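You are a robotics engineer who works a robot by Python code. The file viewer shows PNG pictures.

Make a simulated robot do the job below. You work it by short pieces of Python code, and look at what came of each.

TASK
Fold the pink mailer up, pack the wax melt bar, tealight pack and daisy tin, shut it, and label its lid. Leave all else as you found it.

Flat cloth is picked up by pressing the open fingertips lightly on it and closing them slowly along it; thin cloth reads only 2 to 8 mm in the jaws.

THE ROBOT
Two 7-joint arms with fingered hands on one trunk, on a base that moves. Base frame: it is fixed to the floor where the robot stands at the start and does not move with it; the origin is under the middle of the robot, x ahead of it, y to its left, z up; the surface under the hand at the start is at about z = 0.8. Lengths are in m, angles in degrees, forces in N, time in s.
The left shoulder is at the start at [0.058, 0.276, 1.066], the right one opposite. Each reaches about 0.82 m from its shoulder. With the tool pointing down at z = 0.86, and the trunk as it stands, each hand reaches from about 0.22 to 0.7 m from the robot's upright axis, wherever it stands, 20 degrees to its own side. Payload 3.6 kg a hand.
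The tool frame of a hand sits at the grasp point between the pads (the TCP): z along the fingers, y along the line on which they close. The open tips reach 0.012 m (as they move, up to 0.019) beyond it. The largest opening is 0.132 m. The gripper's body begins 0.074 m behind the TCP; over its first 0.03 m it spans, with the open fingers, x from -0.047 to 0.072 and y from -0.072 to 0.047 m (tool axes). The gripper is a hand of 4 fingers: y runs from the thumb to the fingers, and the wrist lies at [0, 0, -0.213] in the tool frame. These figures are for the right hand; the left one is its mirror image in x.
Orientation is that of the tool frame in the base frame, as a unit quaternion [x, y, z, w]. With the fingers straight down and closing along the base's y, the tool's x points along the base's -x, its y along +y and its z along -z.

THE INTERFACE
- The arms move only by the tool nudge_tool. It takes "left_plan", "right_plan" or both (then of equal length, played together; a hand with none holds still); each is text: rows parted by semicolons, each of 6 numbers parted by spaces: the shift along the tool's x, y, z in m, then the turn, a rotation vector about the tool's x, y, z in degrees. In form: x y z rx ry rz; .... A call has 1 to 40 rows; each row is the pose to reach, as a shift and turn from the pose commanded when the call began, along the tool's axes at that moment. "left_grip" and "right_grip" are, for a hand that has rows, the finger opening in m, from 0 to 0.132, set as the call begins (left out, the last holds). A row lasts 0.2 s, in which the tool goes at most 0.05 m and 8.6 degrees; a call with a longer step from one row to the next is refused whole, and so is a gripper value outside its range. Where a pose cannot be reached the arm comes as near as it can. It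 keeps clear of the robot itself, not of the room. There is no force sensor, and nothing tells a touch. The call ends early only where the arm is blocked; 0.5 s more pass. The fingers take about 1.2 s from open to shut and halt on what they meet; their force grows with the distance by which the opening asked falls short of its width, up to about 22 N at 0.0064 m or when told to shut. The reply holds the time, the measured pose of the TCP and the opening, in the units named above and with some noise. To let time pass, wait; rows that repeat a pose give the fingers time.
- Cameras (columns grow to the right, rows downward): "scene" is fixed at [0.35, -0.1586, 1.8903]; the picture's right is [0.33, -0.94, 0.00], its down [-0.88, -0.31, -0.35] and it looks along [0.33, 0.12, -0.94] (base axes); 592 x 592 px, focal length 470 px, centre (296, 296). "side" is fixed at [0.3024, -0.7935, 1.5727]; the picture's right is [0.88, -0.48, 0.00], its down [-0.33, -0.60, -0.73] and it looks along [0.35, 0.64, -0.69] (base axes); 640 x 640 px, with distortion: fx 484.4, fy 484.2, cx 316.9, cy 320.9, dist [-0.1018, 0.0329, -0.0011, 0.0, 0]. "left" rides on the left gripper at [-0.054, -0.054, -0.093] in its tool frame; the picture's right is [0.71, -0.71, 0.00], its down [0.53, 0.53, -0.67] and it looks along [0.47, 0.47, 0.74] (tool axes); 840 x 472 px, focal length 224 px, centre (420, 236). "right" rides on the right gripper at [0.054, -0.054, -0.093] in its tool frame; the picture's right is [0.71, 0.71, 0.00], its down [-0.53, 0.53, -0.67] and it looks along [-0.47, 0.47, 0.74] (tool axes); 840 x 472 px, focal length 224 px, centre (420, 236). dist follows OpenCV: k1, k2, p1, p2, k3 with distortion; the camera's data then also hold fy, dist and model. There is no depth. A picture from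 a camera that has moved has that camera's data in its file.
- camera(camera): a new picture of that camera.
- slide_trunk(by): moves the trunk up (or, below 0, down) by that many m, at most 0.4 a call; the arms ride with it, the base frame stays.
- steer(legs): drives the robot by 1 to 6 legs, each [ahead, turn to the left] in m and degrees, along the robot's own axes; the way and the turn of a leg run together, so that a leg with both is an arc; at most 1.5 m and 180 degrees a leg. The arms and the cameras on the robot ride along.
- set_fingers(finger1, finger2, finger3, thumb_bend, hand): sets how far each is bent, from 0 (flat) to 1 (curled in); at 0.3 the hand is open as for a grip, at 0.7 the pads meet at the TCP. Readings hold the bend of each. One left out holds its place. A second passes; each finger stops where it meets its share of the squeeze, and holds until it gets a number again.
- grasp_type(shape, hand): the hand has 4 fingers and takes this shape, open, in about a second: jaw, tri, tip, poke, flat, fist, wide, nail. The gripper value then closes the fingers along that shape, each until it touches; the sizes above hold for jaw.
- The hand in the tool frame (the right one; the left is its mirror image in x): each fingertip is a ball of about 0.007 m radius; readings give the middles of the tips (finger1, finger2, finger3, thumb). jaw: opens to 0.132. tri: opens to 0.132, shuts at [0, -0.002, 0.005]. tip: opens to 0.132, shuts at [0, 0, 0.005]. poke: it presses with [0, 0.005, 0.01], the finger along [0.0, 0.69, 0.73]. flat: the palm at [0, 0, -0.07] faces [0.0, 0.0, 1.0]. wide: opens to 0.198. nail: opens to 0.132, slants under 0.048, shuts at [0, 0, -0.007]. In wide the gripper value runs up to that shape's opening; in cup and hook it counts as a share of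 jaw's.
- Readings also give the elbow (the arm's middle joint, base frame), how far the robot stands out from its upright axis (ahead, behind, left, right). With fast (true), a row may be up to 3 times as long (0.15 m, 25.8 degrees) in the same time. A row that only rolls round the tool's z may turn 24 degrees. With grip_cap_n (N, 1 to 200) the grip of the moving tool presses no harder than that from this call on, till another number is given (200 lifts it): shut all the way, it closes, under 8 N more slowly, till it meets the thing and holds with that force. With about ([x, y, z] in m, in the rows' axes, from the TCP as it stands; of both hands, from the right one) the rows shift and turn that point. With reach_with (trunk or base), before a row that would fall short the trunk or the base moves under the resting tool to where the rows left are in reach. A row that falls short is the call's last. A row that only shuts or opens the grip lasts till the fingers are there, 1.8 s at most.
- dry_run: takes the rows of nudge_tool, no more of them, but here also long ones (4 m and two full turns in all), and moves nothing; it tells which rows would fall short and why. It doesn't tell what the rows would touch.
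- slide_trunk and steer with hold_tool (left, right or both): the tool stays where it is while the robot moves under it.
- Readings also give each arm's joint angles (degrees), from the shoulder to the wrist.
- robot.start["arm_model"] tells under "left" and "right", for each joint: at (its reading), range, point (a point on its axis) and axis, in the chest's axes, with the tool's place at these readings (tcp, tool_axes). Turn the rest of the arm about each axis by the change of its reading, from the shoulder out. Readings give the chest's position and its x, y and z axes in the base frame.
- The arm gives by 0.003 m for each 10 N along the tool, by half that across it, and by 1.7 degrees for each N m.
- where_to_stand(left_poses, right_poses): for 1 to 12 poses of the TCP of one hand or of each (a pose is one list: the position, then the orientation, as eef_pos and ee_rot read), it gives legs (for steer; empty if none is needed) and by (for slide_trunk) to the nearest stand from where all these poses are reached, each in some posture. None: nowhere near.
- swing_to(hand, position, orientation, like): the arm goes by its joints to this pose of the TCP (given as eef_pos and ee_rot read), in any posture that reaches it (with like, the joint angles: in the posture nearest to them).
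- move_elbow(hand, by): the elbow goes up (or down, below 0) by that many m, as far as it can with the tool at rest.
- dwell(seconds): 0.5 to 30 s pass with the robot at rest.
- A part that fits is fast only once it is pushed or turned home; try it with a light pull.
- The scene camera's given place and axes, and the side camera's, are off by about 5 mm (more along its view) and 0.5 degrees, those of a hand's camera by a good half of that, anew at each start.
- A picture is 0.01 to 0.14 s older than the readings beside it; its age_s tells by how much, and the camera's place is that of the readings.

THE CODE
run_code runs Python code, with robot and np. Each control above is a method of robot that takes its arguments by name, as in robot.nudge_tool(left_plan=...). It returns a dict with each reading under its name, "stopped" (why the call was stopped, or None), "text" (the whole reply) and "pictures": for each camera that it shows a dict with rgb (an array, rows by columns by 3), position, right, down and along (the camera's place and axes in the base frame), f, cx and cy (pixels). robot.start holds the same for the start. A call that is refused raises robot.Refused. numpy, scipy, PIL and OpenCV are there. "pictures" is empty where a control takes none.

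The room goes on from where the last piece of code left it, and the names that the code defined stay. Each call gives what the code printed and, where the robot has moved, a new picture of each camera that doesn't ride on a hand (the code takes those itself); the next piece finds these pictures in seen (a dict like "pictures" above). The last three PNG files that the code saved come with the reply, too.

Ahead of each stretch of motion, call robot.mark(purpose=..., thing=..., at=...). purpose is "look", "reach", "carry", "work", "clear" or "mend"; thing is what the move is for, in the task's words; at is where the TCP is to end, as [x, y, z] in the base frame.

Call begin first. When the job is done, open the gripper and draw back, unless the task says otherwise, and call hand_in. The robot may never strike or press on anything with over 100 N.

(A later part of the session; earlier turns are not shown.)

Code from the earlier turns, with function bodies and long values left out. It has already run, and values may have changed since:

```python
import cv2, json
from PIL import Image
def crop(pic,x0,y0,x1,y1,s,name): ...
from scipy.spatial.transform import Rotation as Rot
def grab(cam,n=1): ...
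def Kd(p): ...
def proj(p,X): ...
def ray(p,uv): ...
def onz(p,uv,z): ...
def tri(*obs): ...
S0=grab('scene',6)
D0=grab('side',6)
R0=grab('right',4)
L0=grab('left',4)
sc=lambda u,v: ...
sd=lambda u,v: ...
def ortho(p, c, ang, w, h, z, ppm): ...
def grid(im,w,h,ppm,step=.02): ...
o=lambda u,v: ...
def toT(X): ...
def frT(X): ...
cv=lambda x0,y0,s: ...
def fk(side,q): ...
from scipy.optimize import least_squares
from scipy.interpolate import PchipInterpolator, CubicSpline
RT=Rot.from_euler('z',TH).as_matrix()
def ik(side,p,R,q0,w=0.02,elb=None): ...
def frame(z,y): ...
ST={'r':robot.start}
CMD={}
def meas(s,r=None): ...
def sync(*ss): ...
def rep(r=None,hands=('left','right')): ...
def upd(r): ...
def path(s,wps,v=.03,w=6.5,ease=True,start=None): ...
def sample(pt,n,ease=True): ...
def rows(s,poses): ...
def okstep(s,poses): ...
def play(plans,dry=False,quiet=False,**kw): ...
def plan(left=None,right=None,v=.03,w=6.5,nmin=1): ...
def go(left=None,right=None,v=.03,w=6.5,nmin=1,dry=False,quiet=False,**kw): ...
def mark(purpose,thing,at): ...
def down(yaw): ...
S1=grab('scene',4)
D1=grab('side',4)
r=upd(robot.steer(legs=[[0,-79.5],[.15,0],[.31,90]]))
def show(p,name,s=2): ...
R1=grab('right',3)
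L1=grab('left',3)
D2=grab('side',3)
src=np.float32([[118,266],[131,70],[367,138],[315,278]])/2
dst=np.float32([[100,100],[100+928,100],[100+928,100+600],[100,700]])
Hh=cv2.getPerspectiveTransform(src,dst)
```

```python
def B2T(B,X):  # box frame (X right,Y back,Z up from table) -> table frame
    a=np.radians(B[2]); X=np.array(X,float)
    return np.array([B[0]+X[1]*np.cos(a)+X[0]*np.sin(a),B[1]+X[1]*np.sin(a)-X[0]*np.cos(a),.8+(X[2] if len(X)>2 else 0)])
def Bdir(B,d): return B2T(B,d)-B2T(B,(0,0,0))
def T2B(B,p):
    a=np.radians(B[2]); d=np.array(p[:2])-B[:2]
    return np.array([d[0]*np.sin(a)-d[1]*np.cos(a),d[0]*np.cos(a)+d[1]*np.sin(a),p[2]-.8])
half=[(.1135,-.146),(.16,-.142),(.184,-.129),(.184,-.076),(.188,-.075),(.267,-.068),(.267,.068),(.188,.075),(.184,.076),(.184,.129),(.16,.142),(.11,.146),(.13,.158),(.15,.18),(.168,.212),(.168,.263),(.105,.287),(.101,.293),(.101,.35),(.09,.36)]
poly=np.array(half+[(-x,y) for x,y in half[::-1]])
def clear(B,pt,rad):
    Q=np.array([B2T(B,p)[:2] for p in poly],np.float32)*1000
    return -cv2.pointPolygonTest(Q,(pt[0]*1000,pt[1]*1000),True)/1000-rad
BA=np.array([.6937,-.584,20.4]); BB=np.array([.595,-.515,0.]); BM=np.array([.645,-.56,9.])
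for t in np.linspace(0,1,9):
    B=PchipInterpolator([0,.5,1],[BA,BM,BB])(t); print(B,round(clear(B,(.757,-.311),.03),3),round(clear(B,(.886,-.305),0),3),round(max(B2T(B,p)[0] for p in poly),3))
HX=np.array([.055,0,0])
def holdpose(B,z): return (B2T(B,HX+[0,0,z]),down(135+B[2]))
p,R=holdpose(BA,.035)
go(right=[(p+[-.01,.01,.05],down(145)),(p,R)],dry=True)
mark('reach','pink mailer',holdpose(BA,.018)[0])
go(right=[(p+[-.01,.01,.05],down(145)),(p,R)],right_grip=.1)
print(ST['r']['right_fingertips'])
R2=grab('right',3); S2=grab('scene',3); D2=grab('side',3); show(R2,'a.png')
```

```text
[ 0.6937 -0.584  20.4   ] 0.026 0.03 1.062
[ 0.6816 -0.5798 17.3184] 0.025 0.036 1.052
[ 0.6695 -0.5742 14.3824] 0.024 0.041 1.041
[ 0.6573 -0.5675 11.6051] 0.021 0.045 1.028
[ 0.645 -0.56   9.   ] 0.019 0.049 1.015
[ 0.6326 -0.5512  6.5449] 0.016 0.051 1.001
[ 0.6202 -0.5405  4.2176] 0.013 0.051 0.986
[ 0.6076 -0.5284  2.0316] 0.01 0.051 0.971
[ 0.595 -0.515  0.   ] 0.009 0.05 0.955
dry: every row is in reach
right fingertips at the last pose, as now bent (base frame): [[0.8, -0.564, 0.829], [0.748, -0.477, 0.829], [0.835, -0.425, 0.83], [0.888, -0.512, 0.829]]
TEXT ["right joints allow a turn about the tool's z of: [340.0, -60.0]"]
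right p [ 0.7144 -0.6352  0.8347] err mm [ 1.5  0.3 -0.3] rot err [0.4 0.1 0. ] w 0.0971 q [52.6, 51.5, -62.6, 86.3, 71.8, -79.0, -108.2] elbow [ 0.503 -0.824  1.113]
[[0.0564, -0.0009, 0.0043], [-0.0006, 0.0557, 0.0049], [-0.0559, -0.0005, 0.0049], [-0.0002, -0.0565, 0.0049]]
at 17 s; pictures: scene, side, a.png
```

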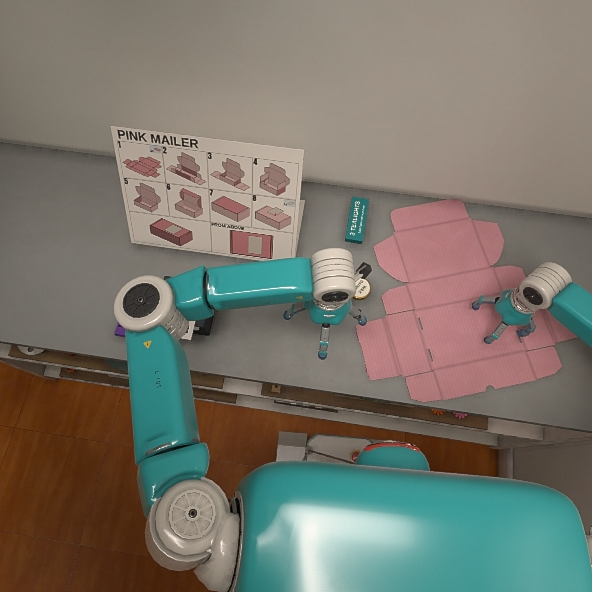

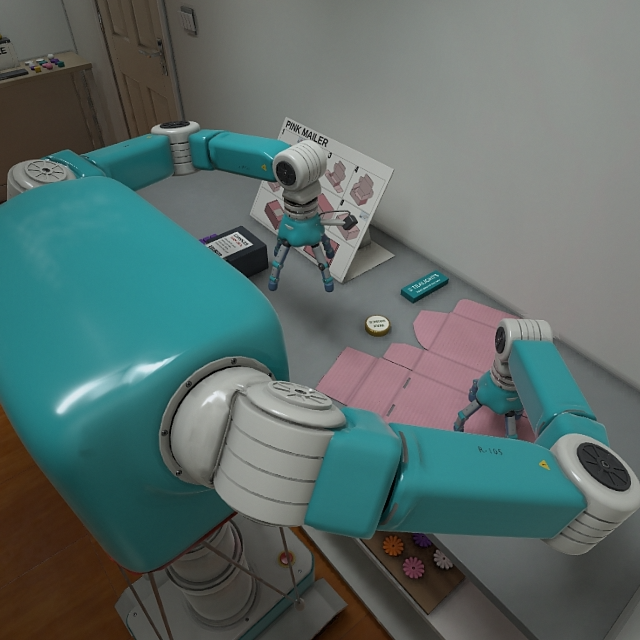

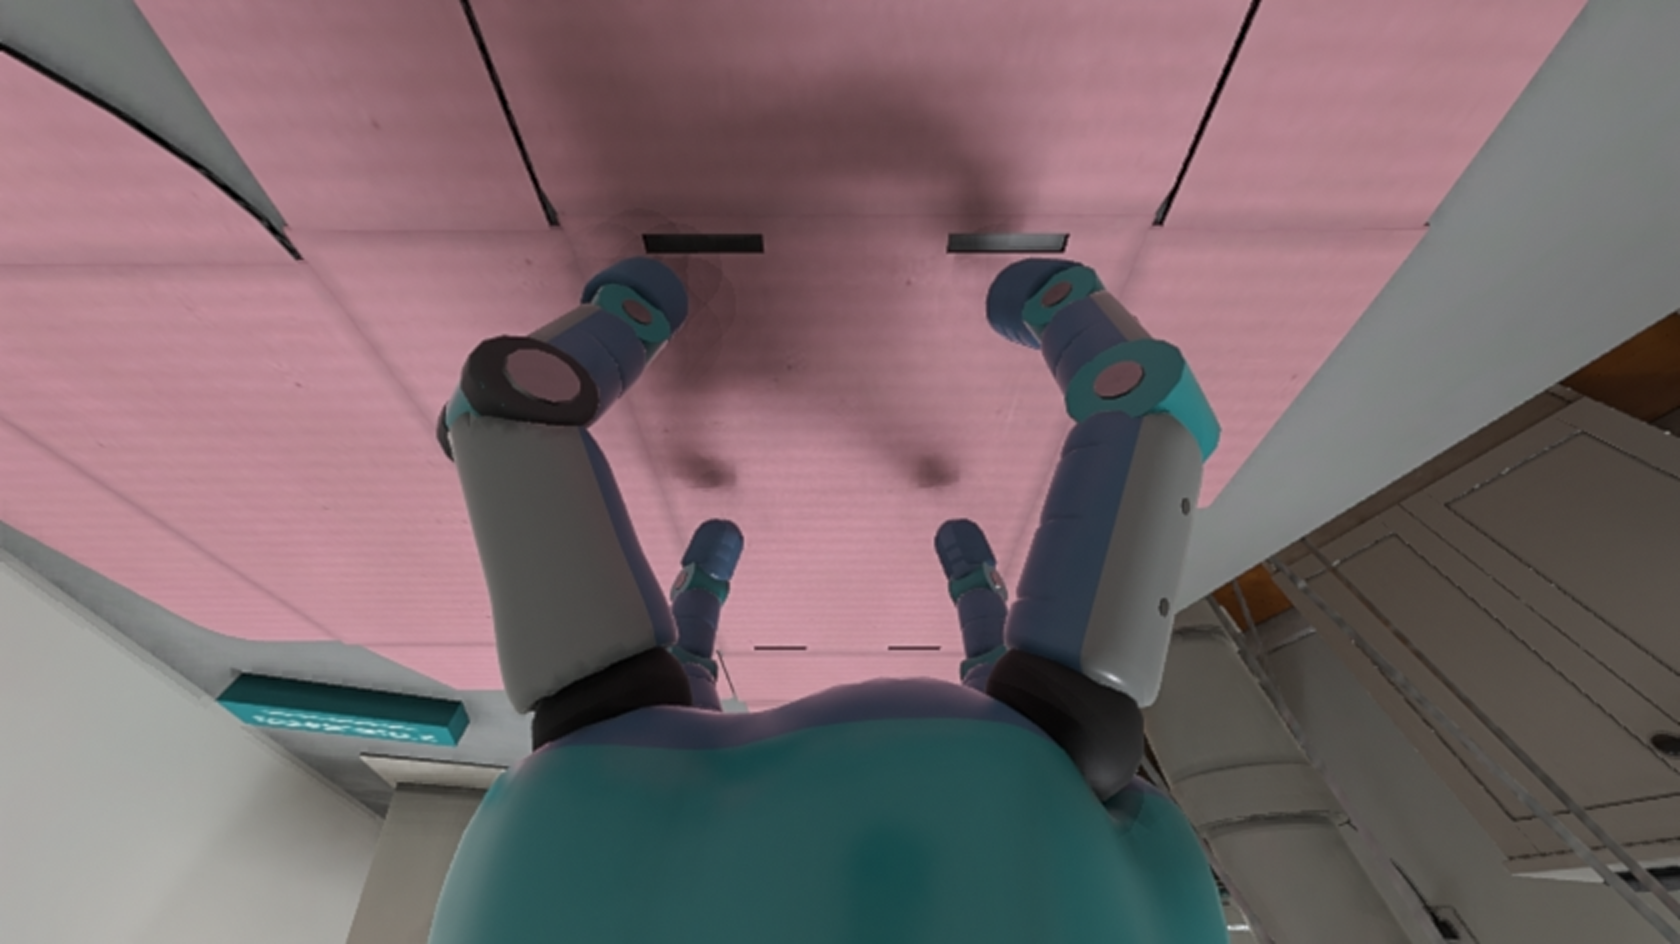

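```python
def feat(p,Xb,B=BA,z=.0015,win=(.012,.024),ppm=4000):
    c=frT(B2T(B,(Xb[0],Xb[1],z))); ang=B[2]+10.5
    im=ortho(p,c,ang,2*win[0],2*win[1],c[2],ppm).astype(float)
    g=im[...,0]; bg=np.median(g); wgt=np.clip(bg-g-.45*(bg-np.percentile(g,1)),0,None)
    H,W=g.shape; yy,xx=np.mgrid[:H,:W]
    dx=((wgt*xx).sum()/wgt.sum()-W/2)/ppm; dy=(H/2-(wgt*yy).sum()/wgt.sum())/ppm
    X=frT(B2T(B,(Xb[0]+dx,Xb[1]+dy,z)))
    return proj(p,X)[0],(round((Xb[0]+dx)*1000,1),round((Xb[1]+dy)*1000,1)),im.astype(np.uint8)
slots={'BR':(.11,.039),'FR':(.11,-.039),'BL':(-.11,.039),'FL':(-.11,-.039)}
obs=[];tiles=[]
for nm,p,ks in [('S',S1,slots),('D',D1,slots),('R',R0,['BR','FR']),('R',R1,['BR','BL','FL']),('R',R2,slots)]:
    for k in ks:
        uv,m,im=feat(p,slots[k]); print(nm,k,uv,m); obs.append((nm,p,k,uv)); tiles.append(im)
Image.fromarray(np.hstack(tiles)).save('a.png')
def marks(p,pts,im=None,s=1,o=(0,0),col=(255,255,0)):
    for uv in proj(p,pts):
        cv2.drawMarker(im,(int(round((uv[0]+.5-o[0])*s-.5)),int(round((uv[1]+.5-o[1])*s-.5))),col,cv2.MARKER_CROSS,10,1)
    return im
def tips(s,r=None):
    r=r or ST['r']; p,R=meas(s,r); return p+np.array(r[s+'_fingertips'])@R.T
def cropim(p,x0,y0,x1,y1,s): return cv2.resize(np.ascontiguousarray(p['rgb'][y0:y1,x0:x1]),None,fx=s,fy=s,interpolation=cv2.INTER_CUBIC)
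T_=np.vstack([tips('right'),tips('left')])@RT.T
Image.fromarray(marks(S2,T_,cropim(S2,270,270,550,370,6),6,(270,270))).save('b.png')
Image.fromarray(marks(R2,T_[:4],cropim(R2,220,100,620,320,4),4,(220,100))).save('c.png')
```

```text
S BR [506.5575 305.5211] (np.float64(109.1), np.float64(38.7))
S FR [518.5017 336.3049] (np.float64(109.6), np.float64(-40.9))
S BL [419.9468 322.859 ] (np.float64(-111.7), np.float64(38.7))
S FL [429.8674 354.1372] (np.float64(-111.1), np.float64(-40.1))
D BR [512.5705 426.741 ] (np.float64(110.3), np.float64(40.7))
D FR [501.1523 458.8043] (np.float64(109.7), np.float64(-39.0))
D BL [406.2285 382.5599] (np.float64(-110.5), np.float64(40.0))
D FL [390.6512 409.0832] (np.float64(-111.0), np.float64(-36.9))
R BR [ 95.1742 206.3195] (np.float64(103.0), np.float64(41.4))
R FR [ 45.0752 147.7471] (np.float64(103.0), np.float64(-37.2))
R BR [217.1417 107.908 ] (np.float64(101.4), np.float64(40.6))
R BL [405.0801 194.6717] (np.float64(-118.8), np.float64(40.9))
R FL [434.497  143.5547] (np.float64(-118.6), np.float64(-37.1))
R BR [350.1089 119.0147] (np.float64(98.8), np.float64(36.7))
R FR [488.3131 116.3087] (np.float64(100.1), np.float64(-34.7))
R BL [390.1455 322.6465] (np.float64(-121.7), np.float64(35.2))
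R FL [457.3603 322.7294] (np.float64(-121.7), np.float64(-44.1))
at 17 s; pictures: a.png, b.png, c.png
```

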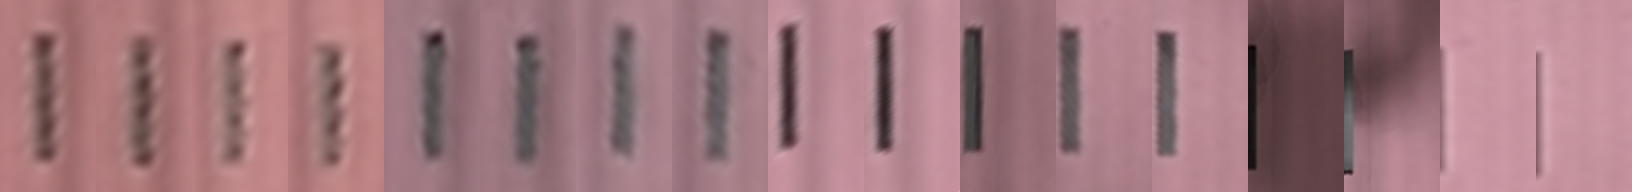

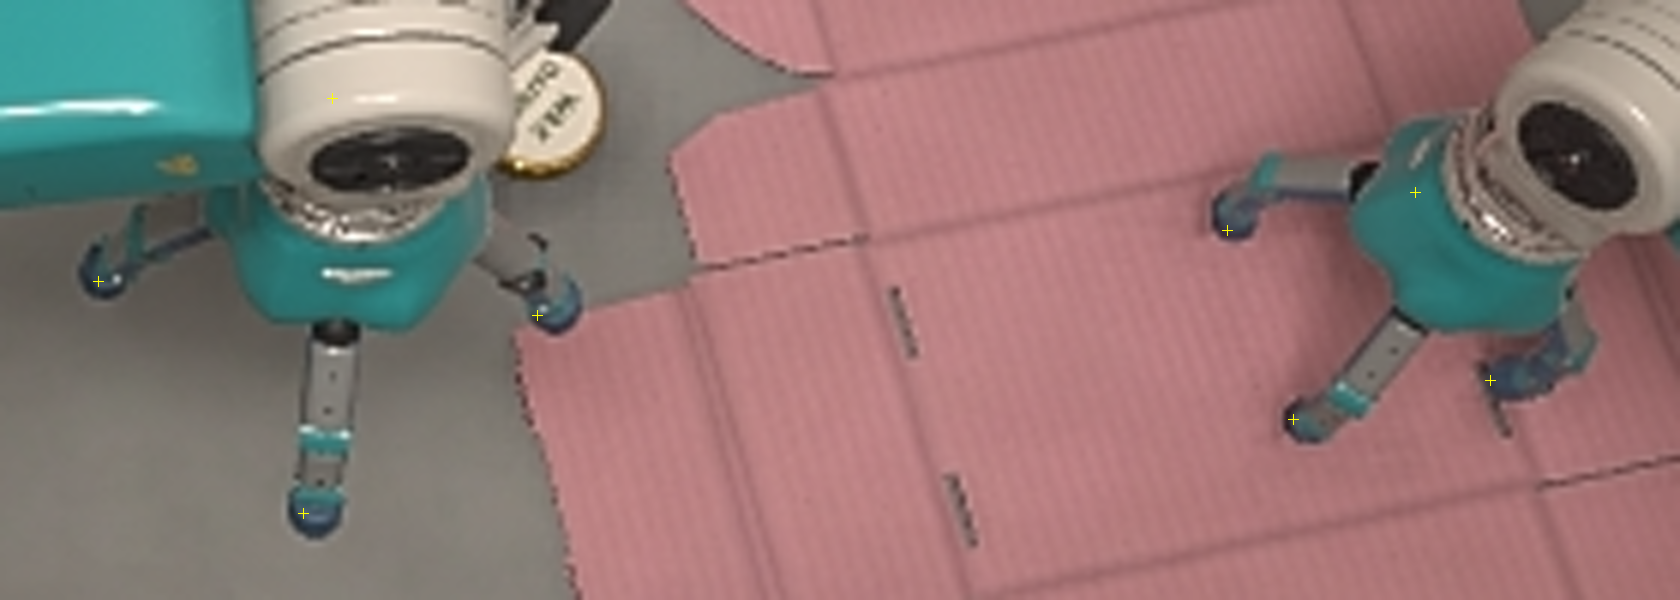

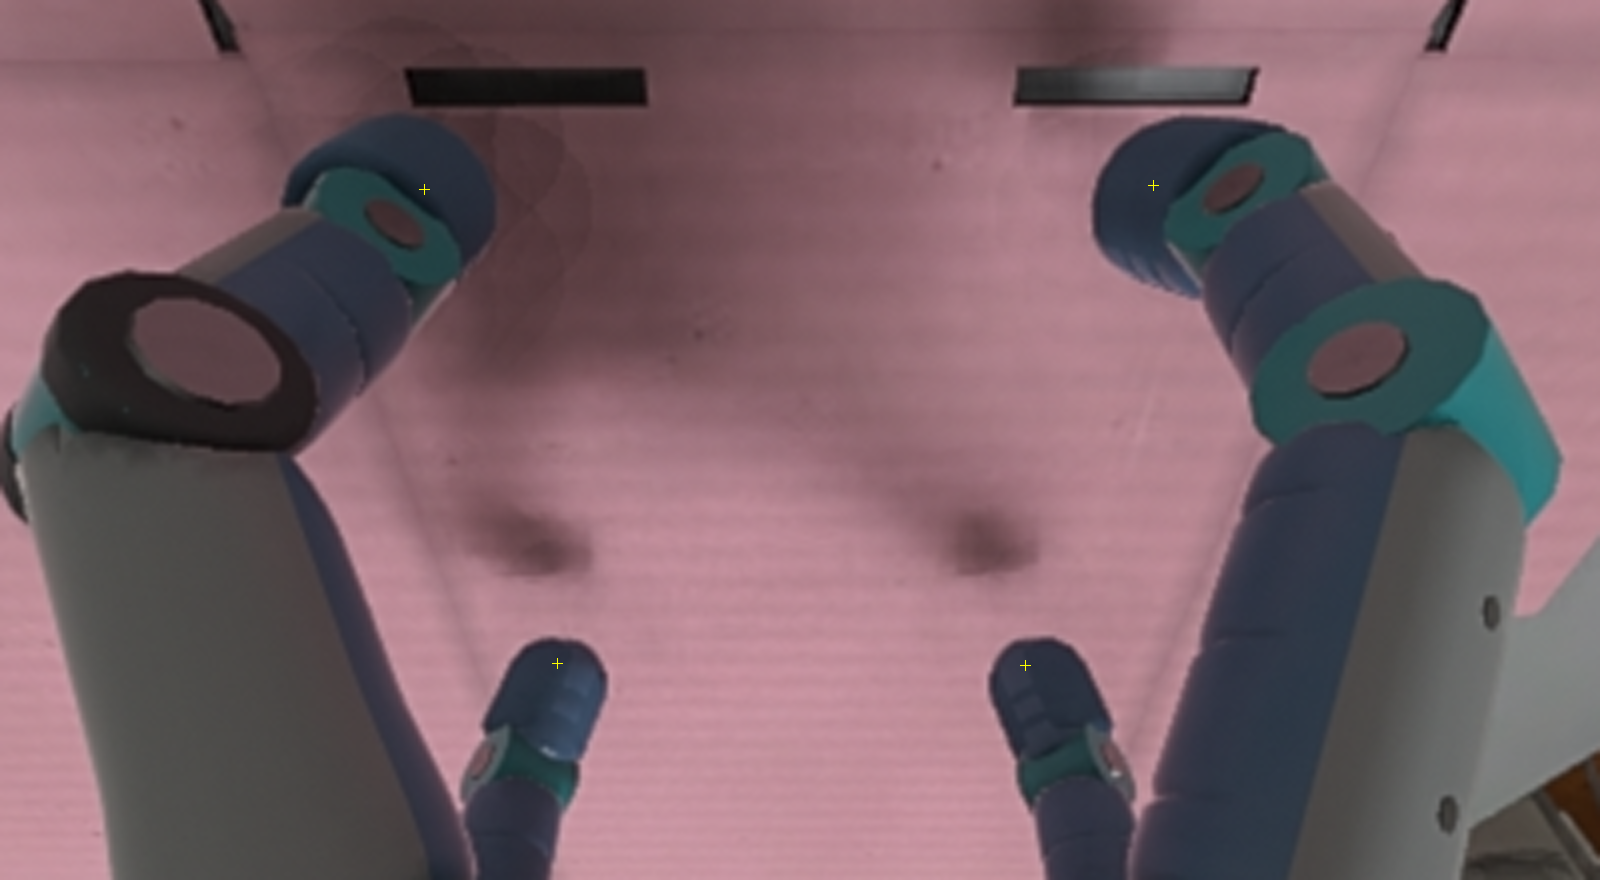

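```python
CAL={k:np.zeros(6) for k in 'SDRL'}
def adj(p,d):
    K,ds,R,c=Kd(p); q=dict(p); R2_=Rot.from_rotvec(d[3:]).as_matrix()@R
    q['position']=c+R.T@d[:3]; q['right'],q['down'],q['along']=R2_; return q
ob=[o for o in obs if o[1] is not R2]
c4=cv(220,100,4); c2=cv(0,0,2)
ob+=[('R',R2,'BR',c4(528,87)),('R',R2,'FR',c4(1135,86)),('R',R2,'BL',c2(780,648)),('R',R2,'FL',c2(914,648))]
c6=cv(270,270,6)
tR=tips('right')@RT.T; tL=tips('left')@RT.T
fo=[('S',S2,tR[1],c6(1307,420)),('S',S2,tR[2],c6(1233,218)),('S',S2,tR[0],c6(1503,380)),('S',S2,tL[2],c6(315,513)),('S',S2,tL[1],c6(104,276)),('S',S2,tL[3],c6(552,311)),
    ('R',R2,tR[3],c4(425,187)),('R',R2,tR[0],c4(1160,188))]
c5=cv(220,130,5)
fo+=[('D',D2,tL[2],c5(260,787)),('D',D2,tL[3],c5(543,792))]
for nm,p,X,uv in fo: print(nm,proj(p,X)[0]-uv)
ex=[('tin',[('S',S1,sc(122,512)),('D',D1,sd(311,273)),('R',R1,c2(876,550))]),
    ('teaFR',[('S',S1,sc(135,279)),('D',D1,sd(452,174)),('R',R2,c2(469,722))]),
    ('labBL',[('S',S0,cv(105,265,10)(650,220)),('D',D0,cv(170,215,12)(805,198)),('L',L0,cv(0,0,5)(440,296))]),
    ('labFL',[('S',S0,cv(105,265,10)(522,697)),('D',D0,cv(170,215,12)(345,400)),('L',L0,cv(0,0,5)(1262,724))]),
    ('labFR',[('S',S0,cv(105,265,10)(860,753)),('D',D0,cv(170,215,12)(524,572)),('L',L0,cv(0,0,5)(1344,316))]),
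    ('Lback',[('S',S1,sc(104,702)),('D',D1,sd(190,367)),('L',L1,c2(886,11)),('R',R1,c2(964,492))]),
    ('cardFR',[('S',S1,(295.5,264.7)),('D',D2,c5(613,770)),('L',L1,c2(431,44))])]
ex[1][1].pop()
X0=[tri(*[(p,uv) for _,p,uv in l])[0] for _,l in ex]
def res(x):
    cal={k:x[6*i:6*i+6] for i,k in enumerate('SDRL')}; B=x[24:27]; z,sx,sy=x[27:30]; r=[]
    for nm,p,k,uv in ob:
        X=frT(B2T(B,(np.sign(slots[k][0])*sx,np.sign(slots[k][1])*sy,z))); r+=list((proj(adj(p,cal[nm]),X)[0]-uv)/(.3 if nm in 'SD' else .7))
    for nm,p,X,uv in fo: r+=list((proj(adj(p,cal[nm]),X)[0]-uv)/(.7 if nm in 'SD' else 2.5))
    for j,(n_,l) in enumerate(ex):
        for nm,p,uv in l: r+=list((proj(adj(p,cal[nm]),x[30+3*j:33+3*j])[0]-uv)/(.5 if nm in 'SD' else 1.))
    for k in 'SDRL':
        f=1 if k in 'SD' else .55
        r+=list(cal[k][:3]/(.004*f))+list(cal[k][3:]/(np.radians(.35)*f))
    r.append((z-.0015)/.002)
    return np.array(r)
x0=np.r_[np.zeros(24),BA,.0015,.11,.039,np.ravel(X0)]
s=least_squares(res,x0,x_scale=np.r_[np.ones(26)*.01,1,np.ones(len(x0)-27)*.01]); x=s.x
print(np.round(s.fun,1))
for i,k in enumerate('SDRL'): CAL[k]=x[6*i:6*i+6]; print(k,CAL[k][:3]*1000,np.degrees(CAL[k][3:]))
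print(x[24:30]); 
for j,(n_,l) in enumerate(ex): print(n_,toT(x[30+3*j:33+3*j]))
```

```text
S [-2.3492 -0.1088]
S [-0.9655  2.0359]
S [-2.2442 -0.0585]
S [-1.9999  0.0504]
S [-1.0278  0.8295]
S [-2.5072  0.6091]
R [-0.1803  0.569 ]
R [-1.726  -0.8242]
D [-2.5983 -0.3493]
D [-3.9029 -0.2536]
[ 0.2  0.5 -0.9 -0.6  0.6  0.5 -0.1  0.5 -0.7  0.9 -0.5 -0.4  1.5 -1.3  0.1  0.6 -0.5  0.4 -0.3  0.5  1.1 -0.5  1.  -0.4  1.7 -1.1 -0.5 -0.8 -0.2 -0.1 -0.7
  0.2 -0.9  0.3 -0.1 -1.2  1.6  1.5  0.3 -1.3 -0.8 -0.2 -0.   0.5 -1.2  0.   1.2  2.1 -1.2  1.4  1.1 -0.6 -0.4 -0.3  0.1 -0.4 -0.1  0.4  0.4  0.3 -0.3  0.5
  0.5 -0.2  0.3  0.3  0.2  0.9 -0.5  0.6  0.5 -0.4 -0.4  0.4 -0.1  0.4  0.5 -0.5 -0.4  0.1  0.   0.2 -0.2 -1.  -0.5 -0.1  0.5  0.1 -0.4 -0.5 -0.5  0.5 -0.6
 -0.5  0.2 -0.8 -0.7  0.   2.1  0.2 -0.2 -0.3 -0.1 -0.3  1.3  0.1  1.1  0.4 -0.2 -0.4 -1.1 -0.6  0.2 -0.5  0.2  1.6 -1.3 -0.   0.5  0.2  1.7]
S [-2.9975  0.0286  8.3564] [ 0.0799 -0.0565 -0.1222]
D [-0.5724 -1.0627  5.1425] [0.0425 0.3795 0.1286]
R [-0.4141 -0.821  -2.4578] [-0.1104  0.0359 -0.0976]
L [ 0.3555  3.4184 -2.9507] [-0.0038  0.0878  0.0394]
[ 0.6884 -0.5774 20.2754  0.0049  0.1091  0.0389]
tin [ 0.7532 -0.3066  0.8157]
teaFR [ 0.8779 -0.2993  0.8173]
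labBL [0.663  0.1286 0.876 ]
labFL [0.5496 0.1298 0.874 ]
labFR [0.5483 0.0525 0.875 ]
Lback [ 0.6603 -0.3088  0.8035]
cardFR [ 0.7901 -0.1437  0.8087]
at 17 s; pictures: none, as the robot has not moved
```

```python
BA=np.array([.6884,-.5774,20.3])
def cam(c,n=2): return adj(grab(c,n),CAL[{'scene':'S','side':'D','right':'R','left':'L'}[c]])
p,R=holdpose(BA,.0125)
go(right=[(p+[-.0015,0,.008],R),(p+[-.0015,0,0],R)],v=.008)
print(ST['r']['right_fingertips'],tips('right'))
R3=cam('right'); show(R3,'a.png')
```

```text
TEXT ["right joints allow a turn about the tool's z of: [340.0, -60.0]"]
right p [ 0.7081 -0.6271  0.8144] err mm [2.1 1.8 1.9] rot err [ 0.1  0.1 -0.1] w 0.0974 q [51.2, 49.8, -63.6, 85.9, 69.8, -77.5, -106.9] elbow [ 0.501 -0.82   1.102]
[[0.0565, -0.0001, 0.0053], [-0.0006, 0.0557, 0.0049], [-0.0559, -0.0005, 0.0049], [-0.0002, -0.0565, 0.0049]] [[ 0.6845 -0.6785  0.809 ]
 [ 0.6577 -0.6032  0.8096]
 [ 0.732  -0.5766  0.8096]
 [ 0.7594 -0.6506  0.8094]]
at 18 s; pictures: scene, side, a.png
```

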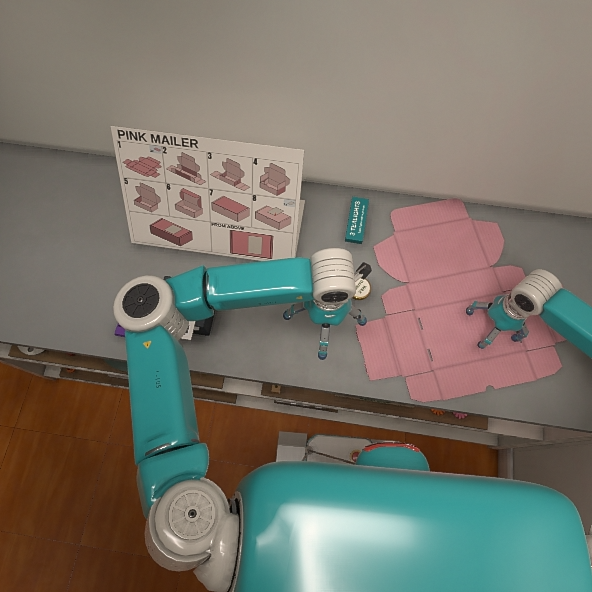

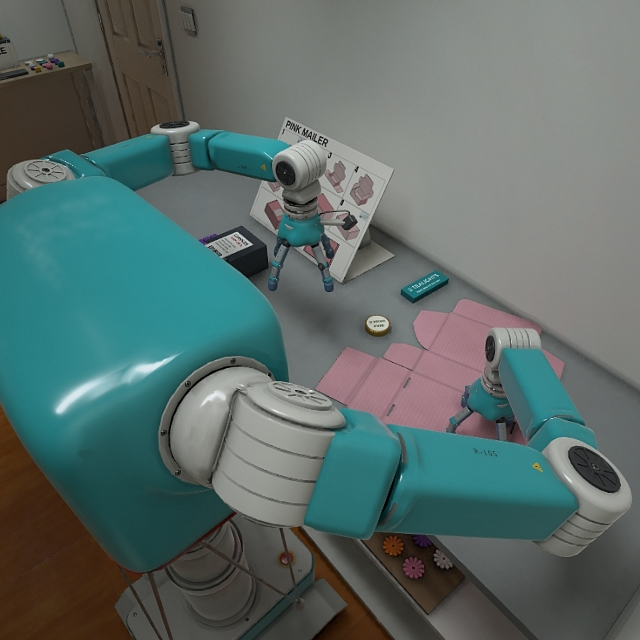

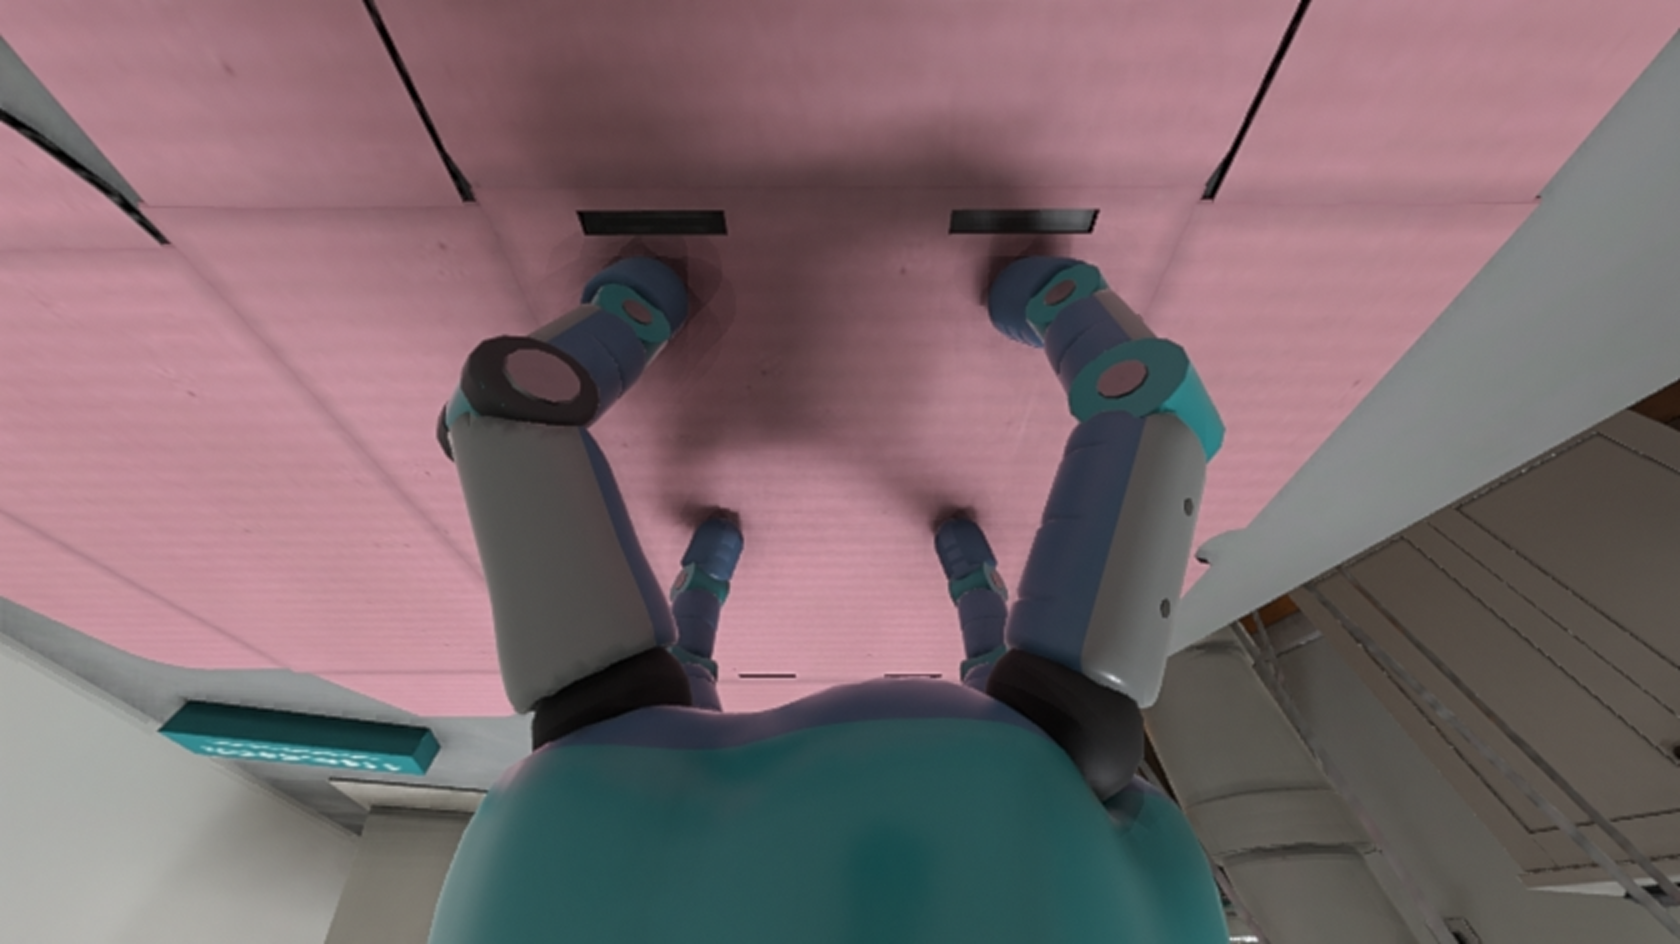

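```python
print(ST['r']['right_bend'])
BB=np.array([.592,-.515,0.]); BM=np.array([.641,-.555,9.])
fB=PchipInterpolator([0,.5,1],[BA,BM,BB])
off=np.array([-.0015,-.001,0])
wp=[(holdpose(BA,.0113)[0]+off,holdpose(BA,0)[1])]+[(holdpose(fB(t),.0113)[0]+off,holdpose(fB(t),0)[1]) for t in (.25,.5,.75,1)]
pl=plan(right=wp[1:],v=.014,w=3)
pl['right']=[wp[0]]+[(np.r_[p[:2],.8113],R) for p,R in pl['right']]
play(pl,dry=True)
mark('work','pink mailer',wp[-1][0])
play(pl)
print(ST['r']['right_fingertips'])
R3=cam('right'); S3=cam('scene'); show(R3,'a.png')
def orthoB(p,B,z=.002,c=(0,.1),w=.64,h=.6,ppm=2000): return ortho(p,frT(B2T(B,c)),B[2]+10.5,w,h,.8+z,ppm)
def overlay(im,c=(0,.1),ppm=2000):
    H,W=im.shape[:2]; q=np.array([[W/2+(x-c[0])*ppm,H/2-(y-c[1])*ppm] for x,y in poly]).astype(np.int32); cv2.polylines(im,[q],True,(255,255,0),1); return im
Image.fromarray(overlay(orthoB(S3,BB))).save('b.png')
```

```text
[0.4, 0.4, 0.4, 0.41]
dry: every row is in reach
right fingertips at the last pose, as now bent (base frame): [[0.653, -0.5, 0.806], [0.639, -0.422, 0.806], [0.717, -0.407, 0.806], [0.732, -0.486, 0.806]]
TEXT ["right joints allow a turn about the tool's z of: [270.0, -120.0]"]
right p [ 0.5935 -0.5708  0.8153] err mm [3.  0.2 4. ] rot err [ 0.4 -0.2  0. ] w 0.1007 q [43.1, 50.6, -63.8, 112.2, 59.5, -83.6, -64.6] elbow [ 0.471 -0.832  1.076]
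[[0.057, -0.0001, 0.0049], [-0.0002, 0.057, 0.0056], [-0.0576, 0.0006, 0.0057], [-0.0002, -0.0565, 0.0049]]
at 21 s; pictures: scene, side, a.png, b.png
```

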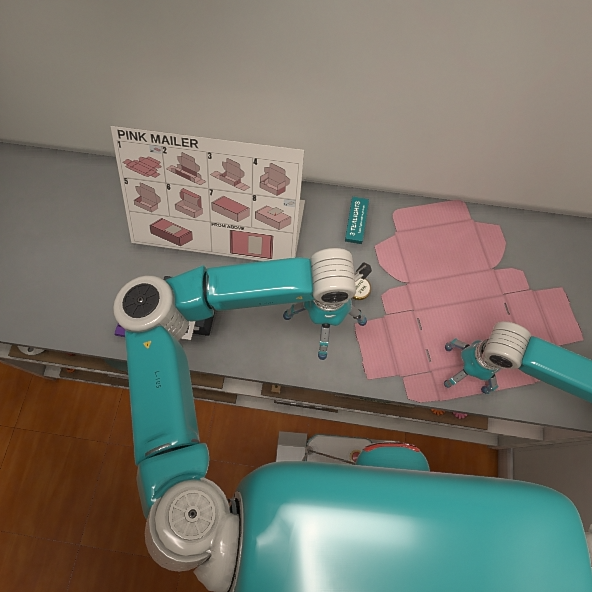

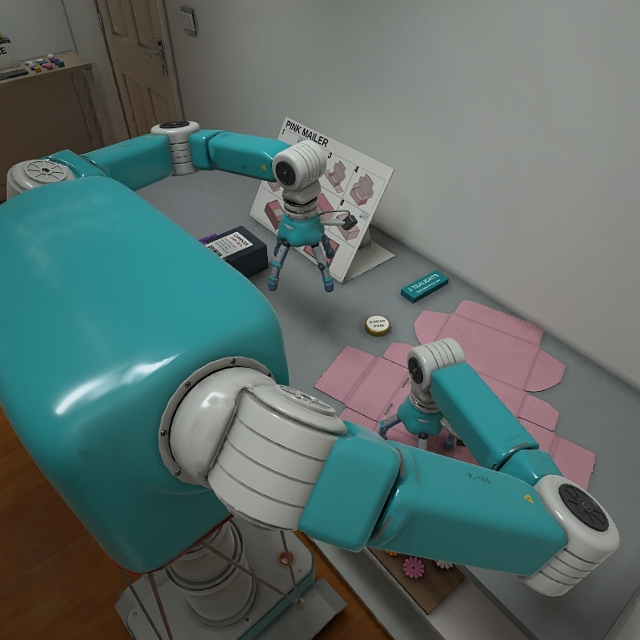

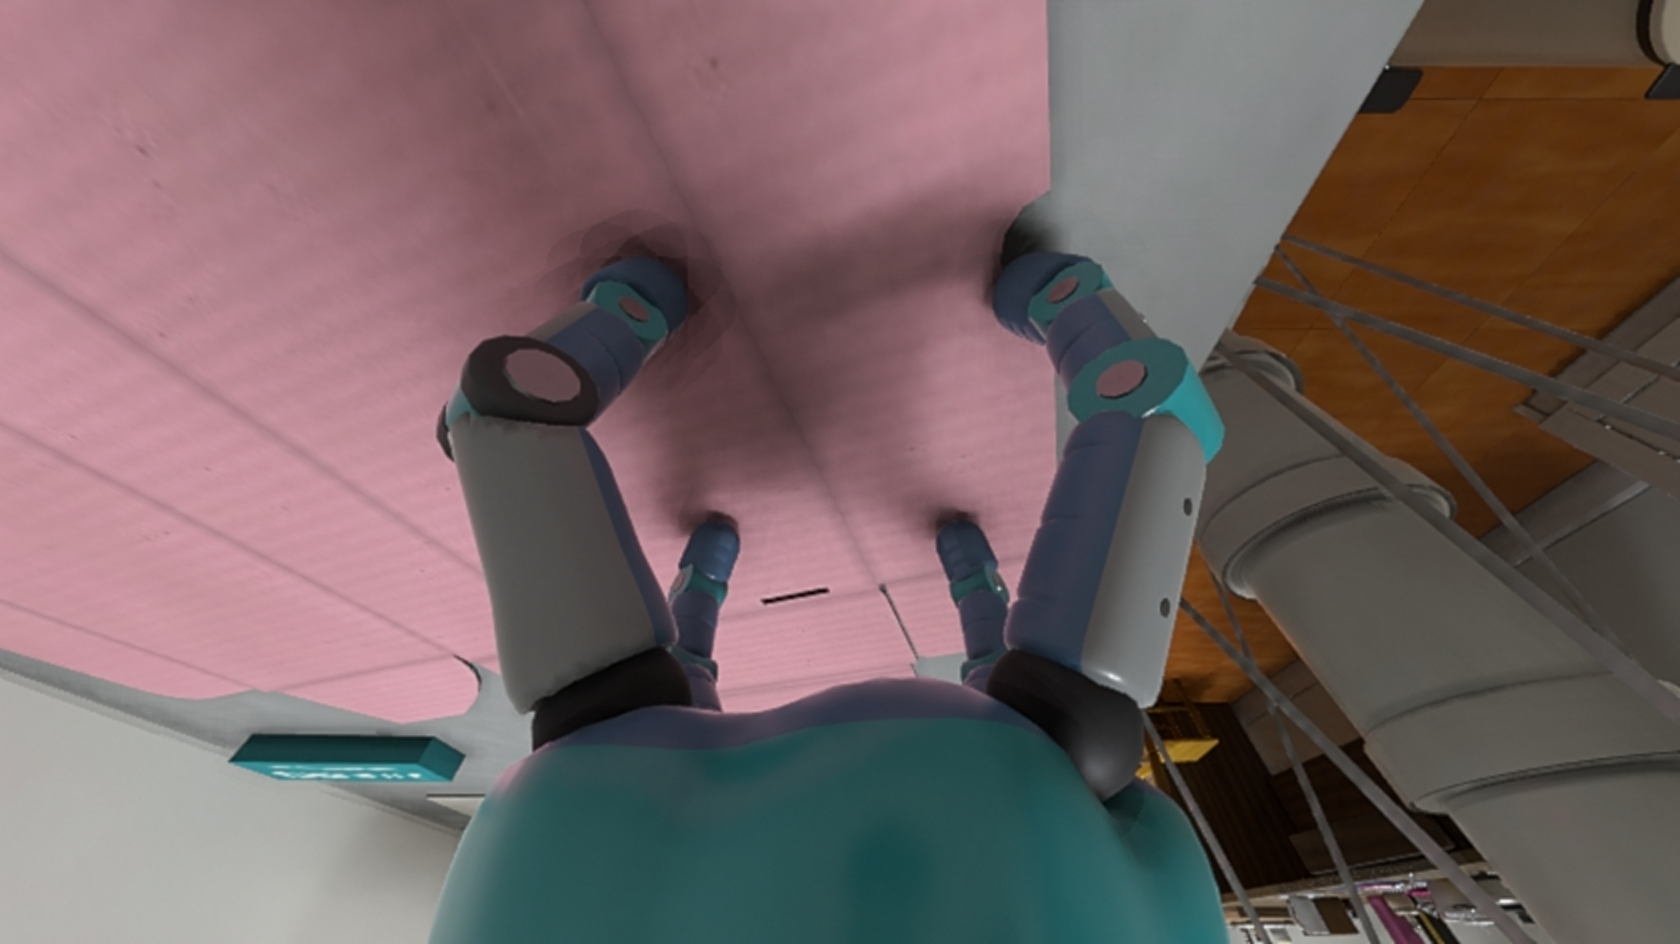

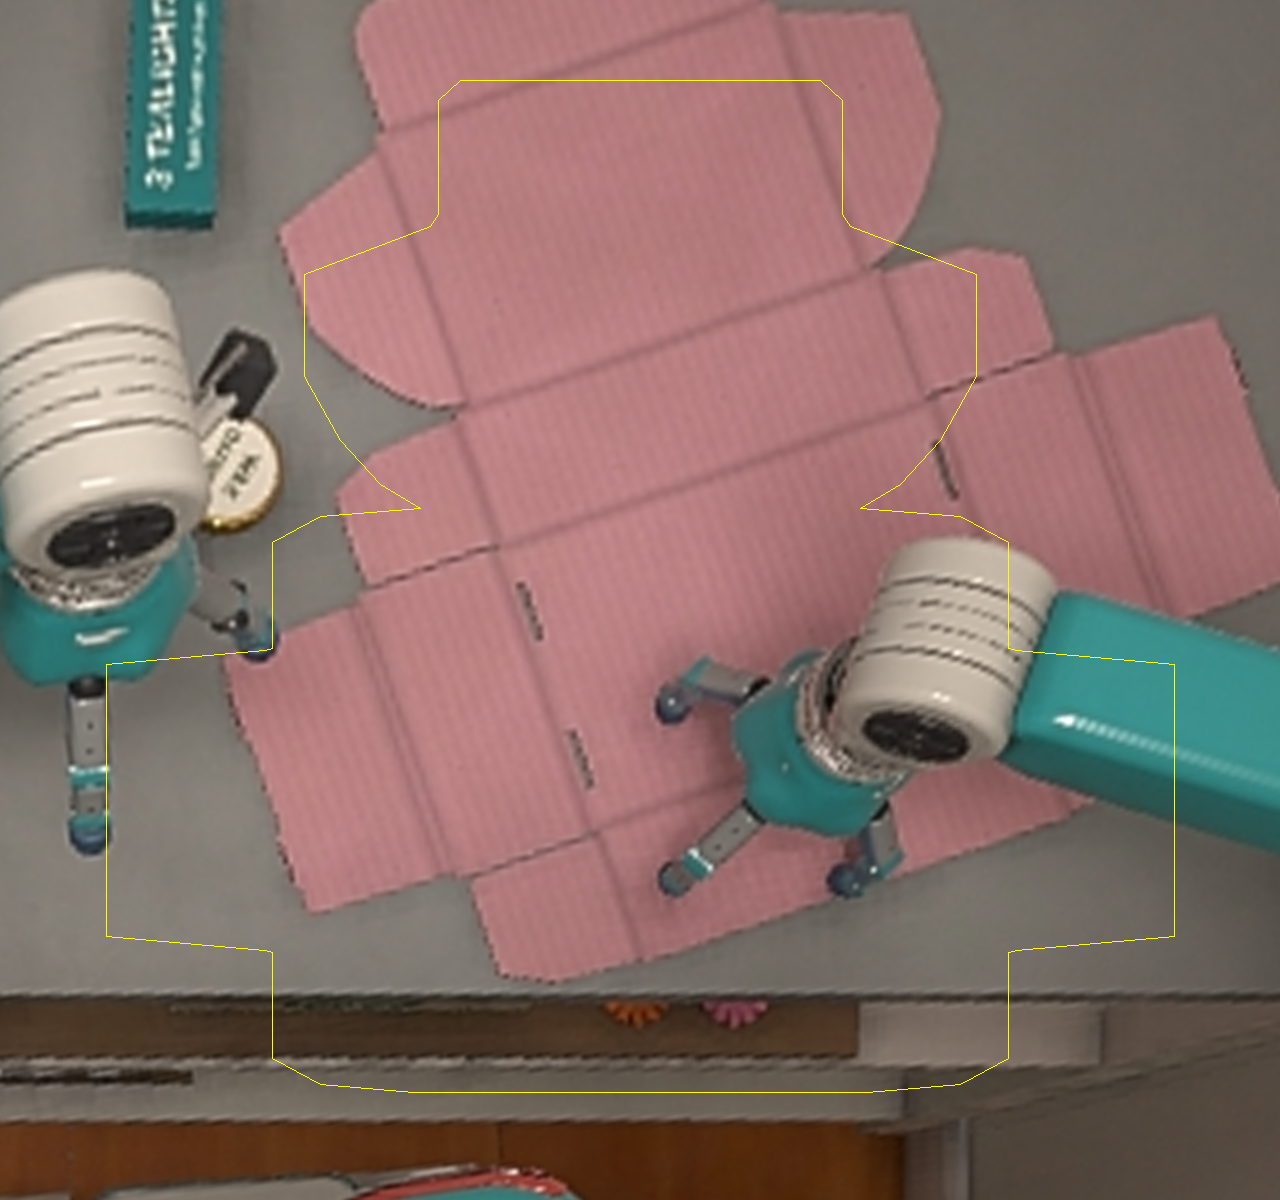

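```python
def avgpose(s,n=20):
    ps=[];Rs=[]
    for i in range(n):
        p=robot.camera(camera=s)['pictures'][s]; K,d,R,c=Kd(p); ps.append(c); Rs.append(R)
    return np.array(ps),np.array(Rs)
ps,Rs=avgpose('right'); print(ps.mean(0),ps.std(0))
p,R=meas('right'); print(RT@(p+R@np.array([.054,-.054,-.093])), RT@(CMD['right'][0]+CMD['right'][1]@np.array([.054,-.054,-.093])))
ps2,_=avgpose('left'); print(ps2.mean(0),ps2.std(0), RT@(CMD['left'][0]+CMD['left'][1]@np.array([-.054,-.054,-.093])))
print(ST['r']['text'])
crop(R3,320,230,540,330,7,'a.png'); crop(R3,470,80,580,180,10,'b.png')
```

```text
[ 0.7011 -0.5293  0.9077] [0. 0. 0.]
[ 0.7013 -0.5289  0.9077] [ 0.6986 -0.5289  0.9043]
[ 0.7012 -0.1555  1.0904] [0. 0. 0.] [ 0.701  -0.1552  1.0904]
clock: 21.1
left_eef_pos: [0.6341, -0.1165, 0.9972]
left_ee_rot: [-0.126, 0.992, 0.0, -0.001]
left_gripper_width: 0.1322
left_shape: jaw
left_bend: [0.3, 0.3, 0.3, 0.3]
left_fingertips: [[-0.0727, 0.0001, 0.0057], [0.0, 0.0738, 0.0048], [0.0732, 0.0003, 0.0045], [-0.0007, -0.0728, 0.005]]
left_joint angles: [73.1, 39.4, -62.1, 108.7, -96.9, 97.6, -8.6]
left_elbow: [0.4963, 0.1358, 1.1794]
right_eef_pos: [0.6876, -0.4531, 0.8153]
right_ee_rot: [-0.466, 0.885, 0.003, 0.003]
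right_gripper_width: 0.1007
right_shape: jaw
right_bend: [0.39, 0.4, 0.39, 0.4]
right_fingertips: [[0.057, -0.0001, 0.0049], [-0.0002, 0.057, 0.0056], [-0.0576, 0.0006, 0.0057], [-0.0002, -0.0565, 0.0049]]
right_joint angles: [43.1, 50.6, -63.8, 112.2, 59.5, -83.6, -64.6]
right_elbow: [0.6145, -0.7323, 1.0755]
right joints allow a turn about the tool's z of: [270.0, -120.0]
trunk travel left (down, up): [-0.486, 0.189]
robot x, y, heading: [0.2749, -0.3257, 14.4]
stands out: [0.484, 0.259, 0.452, 0.547]
chest position: [0.2749, -0.3235, 1.2091]
chest axes: [[0.9684, 0.2492, -0.013], [-0.2492, 0.9684, 0.0001], [0.0126, 0.0032, 0.9999]]
at 21 s; pictures: a.png, b.png
```

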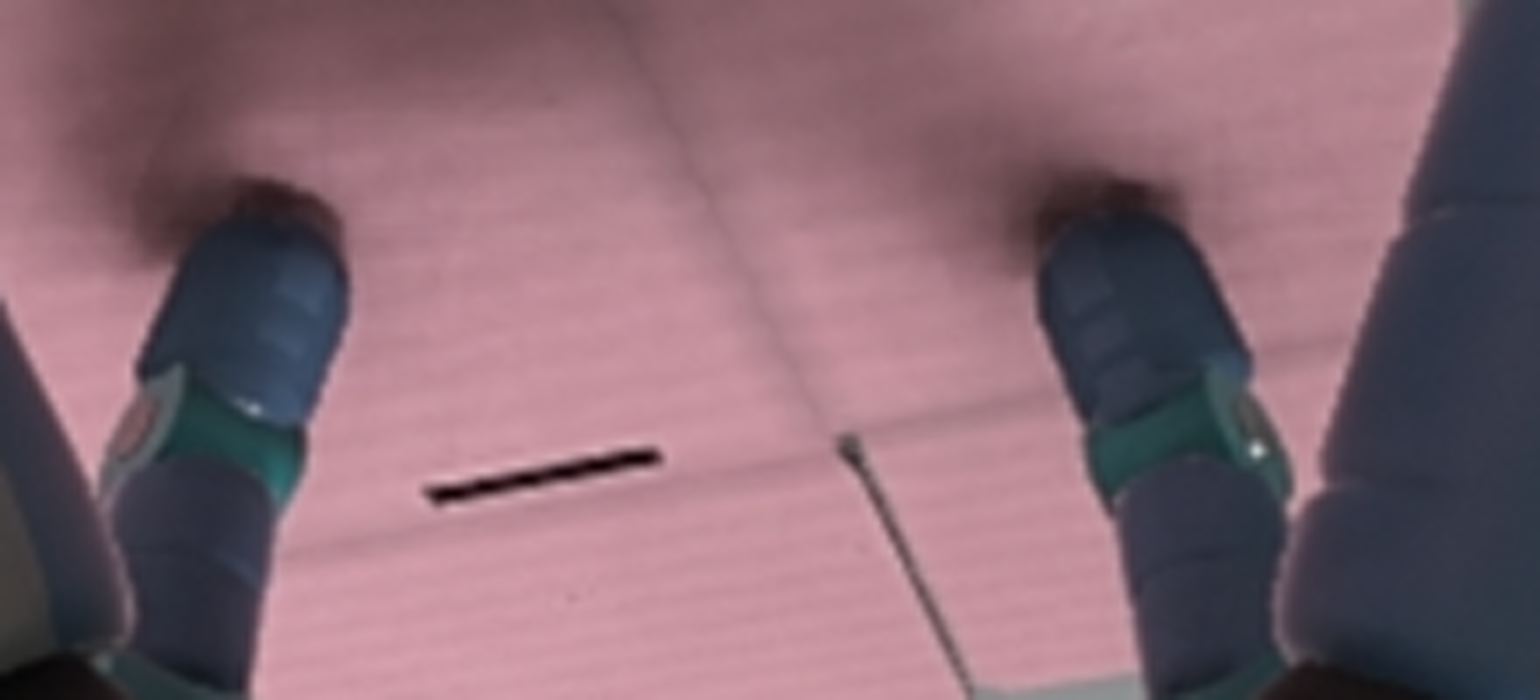

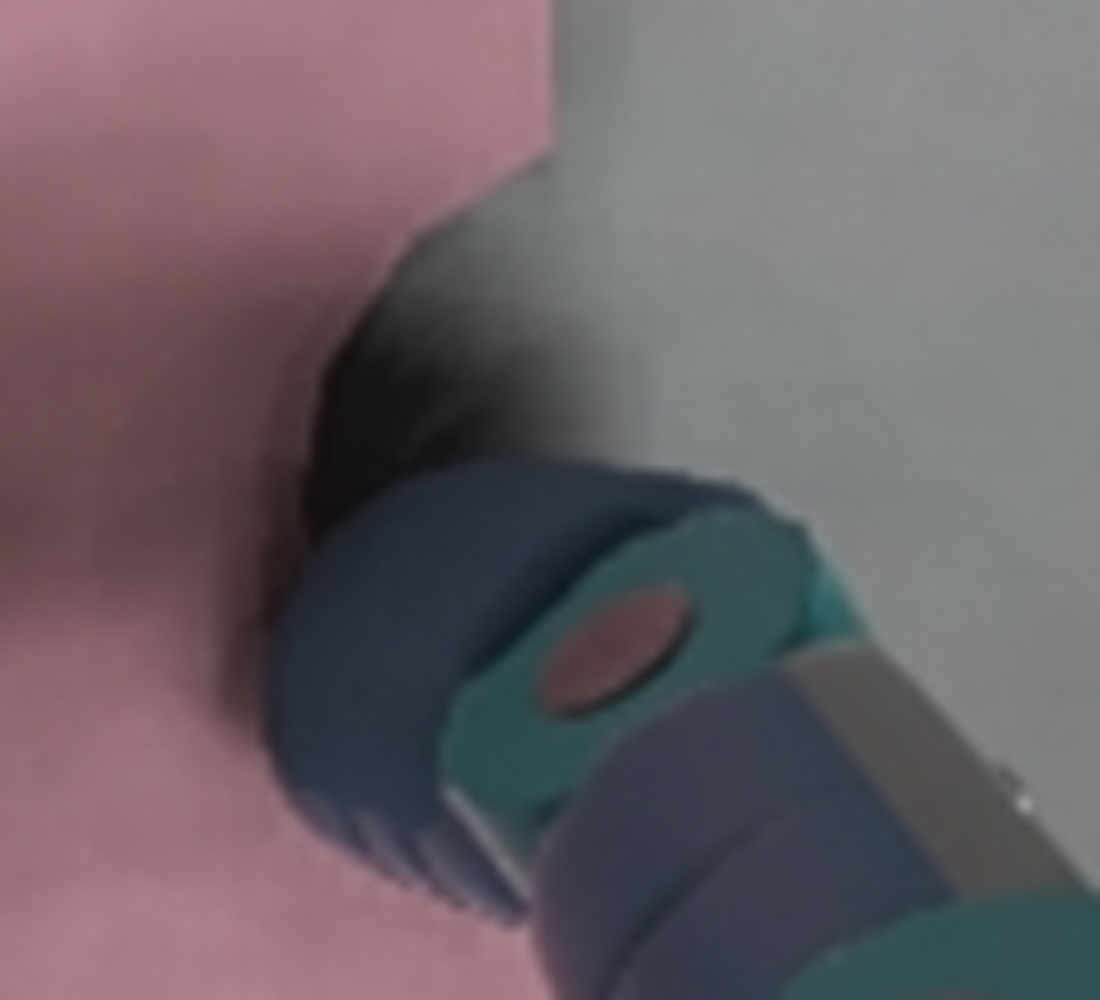

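```python
import re
def truecmd(s):
    r=robot.dry_run(**{s+'_plan':'0 0 0 0 0 0'})
    t=np.array(eval(re.search(r'\[\[.*\]\]',r['text']).group(0)))@RT
    f=np.array(ST['r'][s+'_fingertips']); R=CMD[s][1]
    return (t-f@R.T).mean(0)
for s in('left','right'):
    print(s,truecmd(s),CMD[s][0],meas(s)[0])
    r=ST['r']; Rc=np.array(r['chest axes']).T; p,R,_,_=fk(s,r[s+'_joint angles']); print('  fk',toT(Rc@p+r['chest position']))
r=robot.dry_run(right_plan='0 0 0 0 0 0'); print(r)
```

```text
left [ 0.6022 -0.2299  0.999 ] [ 0.6032 -0.2302  0.9975] [ 0.6023 -0.2301  0.9972]
  fk [ 0.6017 -0.2295  0.9996]
right [ 0.5911 -0.5711  0.8113] [ 0.5905 -0.571   0.8113] [ 0.5935 -0.5708  0.8153]
  fk [ 0.5915 -0.5705  0.8167]
{'stopped': None, 'text': 'every row is in reach\nright fingertips at the last pose, as now bent (base frame): [[0.653, -0.501, 0.806], [0.638, -0.421, 0.806], [0.718, -0.406, 0.806], [0.732, -0.486, 0.806]]', 'every row is in reach': '', 'right fingertips at the last pose, as now bent (base frame)': [[0.653, -0.501, 0.806], [0.638, -0.421, 0.806], [0.718, -0.406, 0.806], [0.732, -0.486, 0.806]], 'pictures': {}}
at 21 s; pictures: scene, side
```

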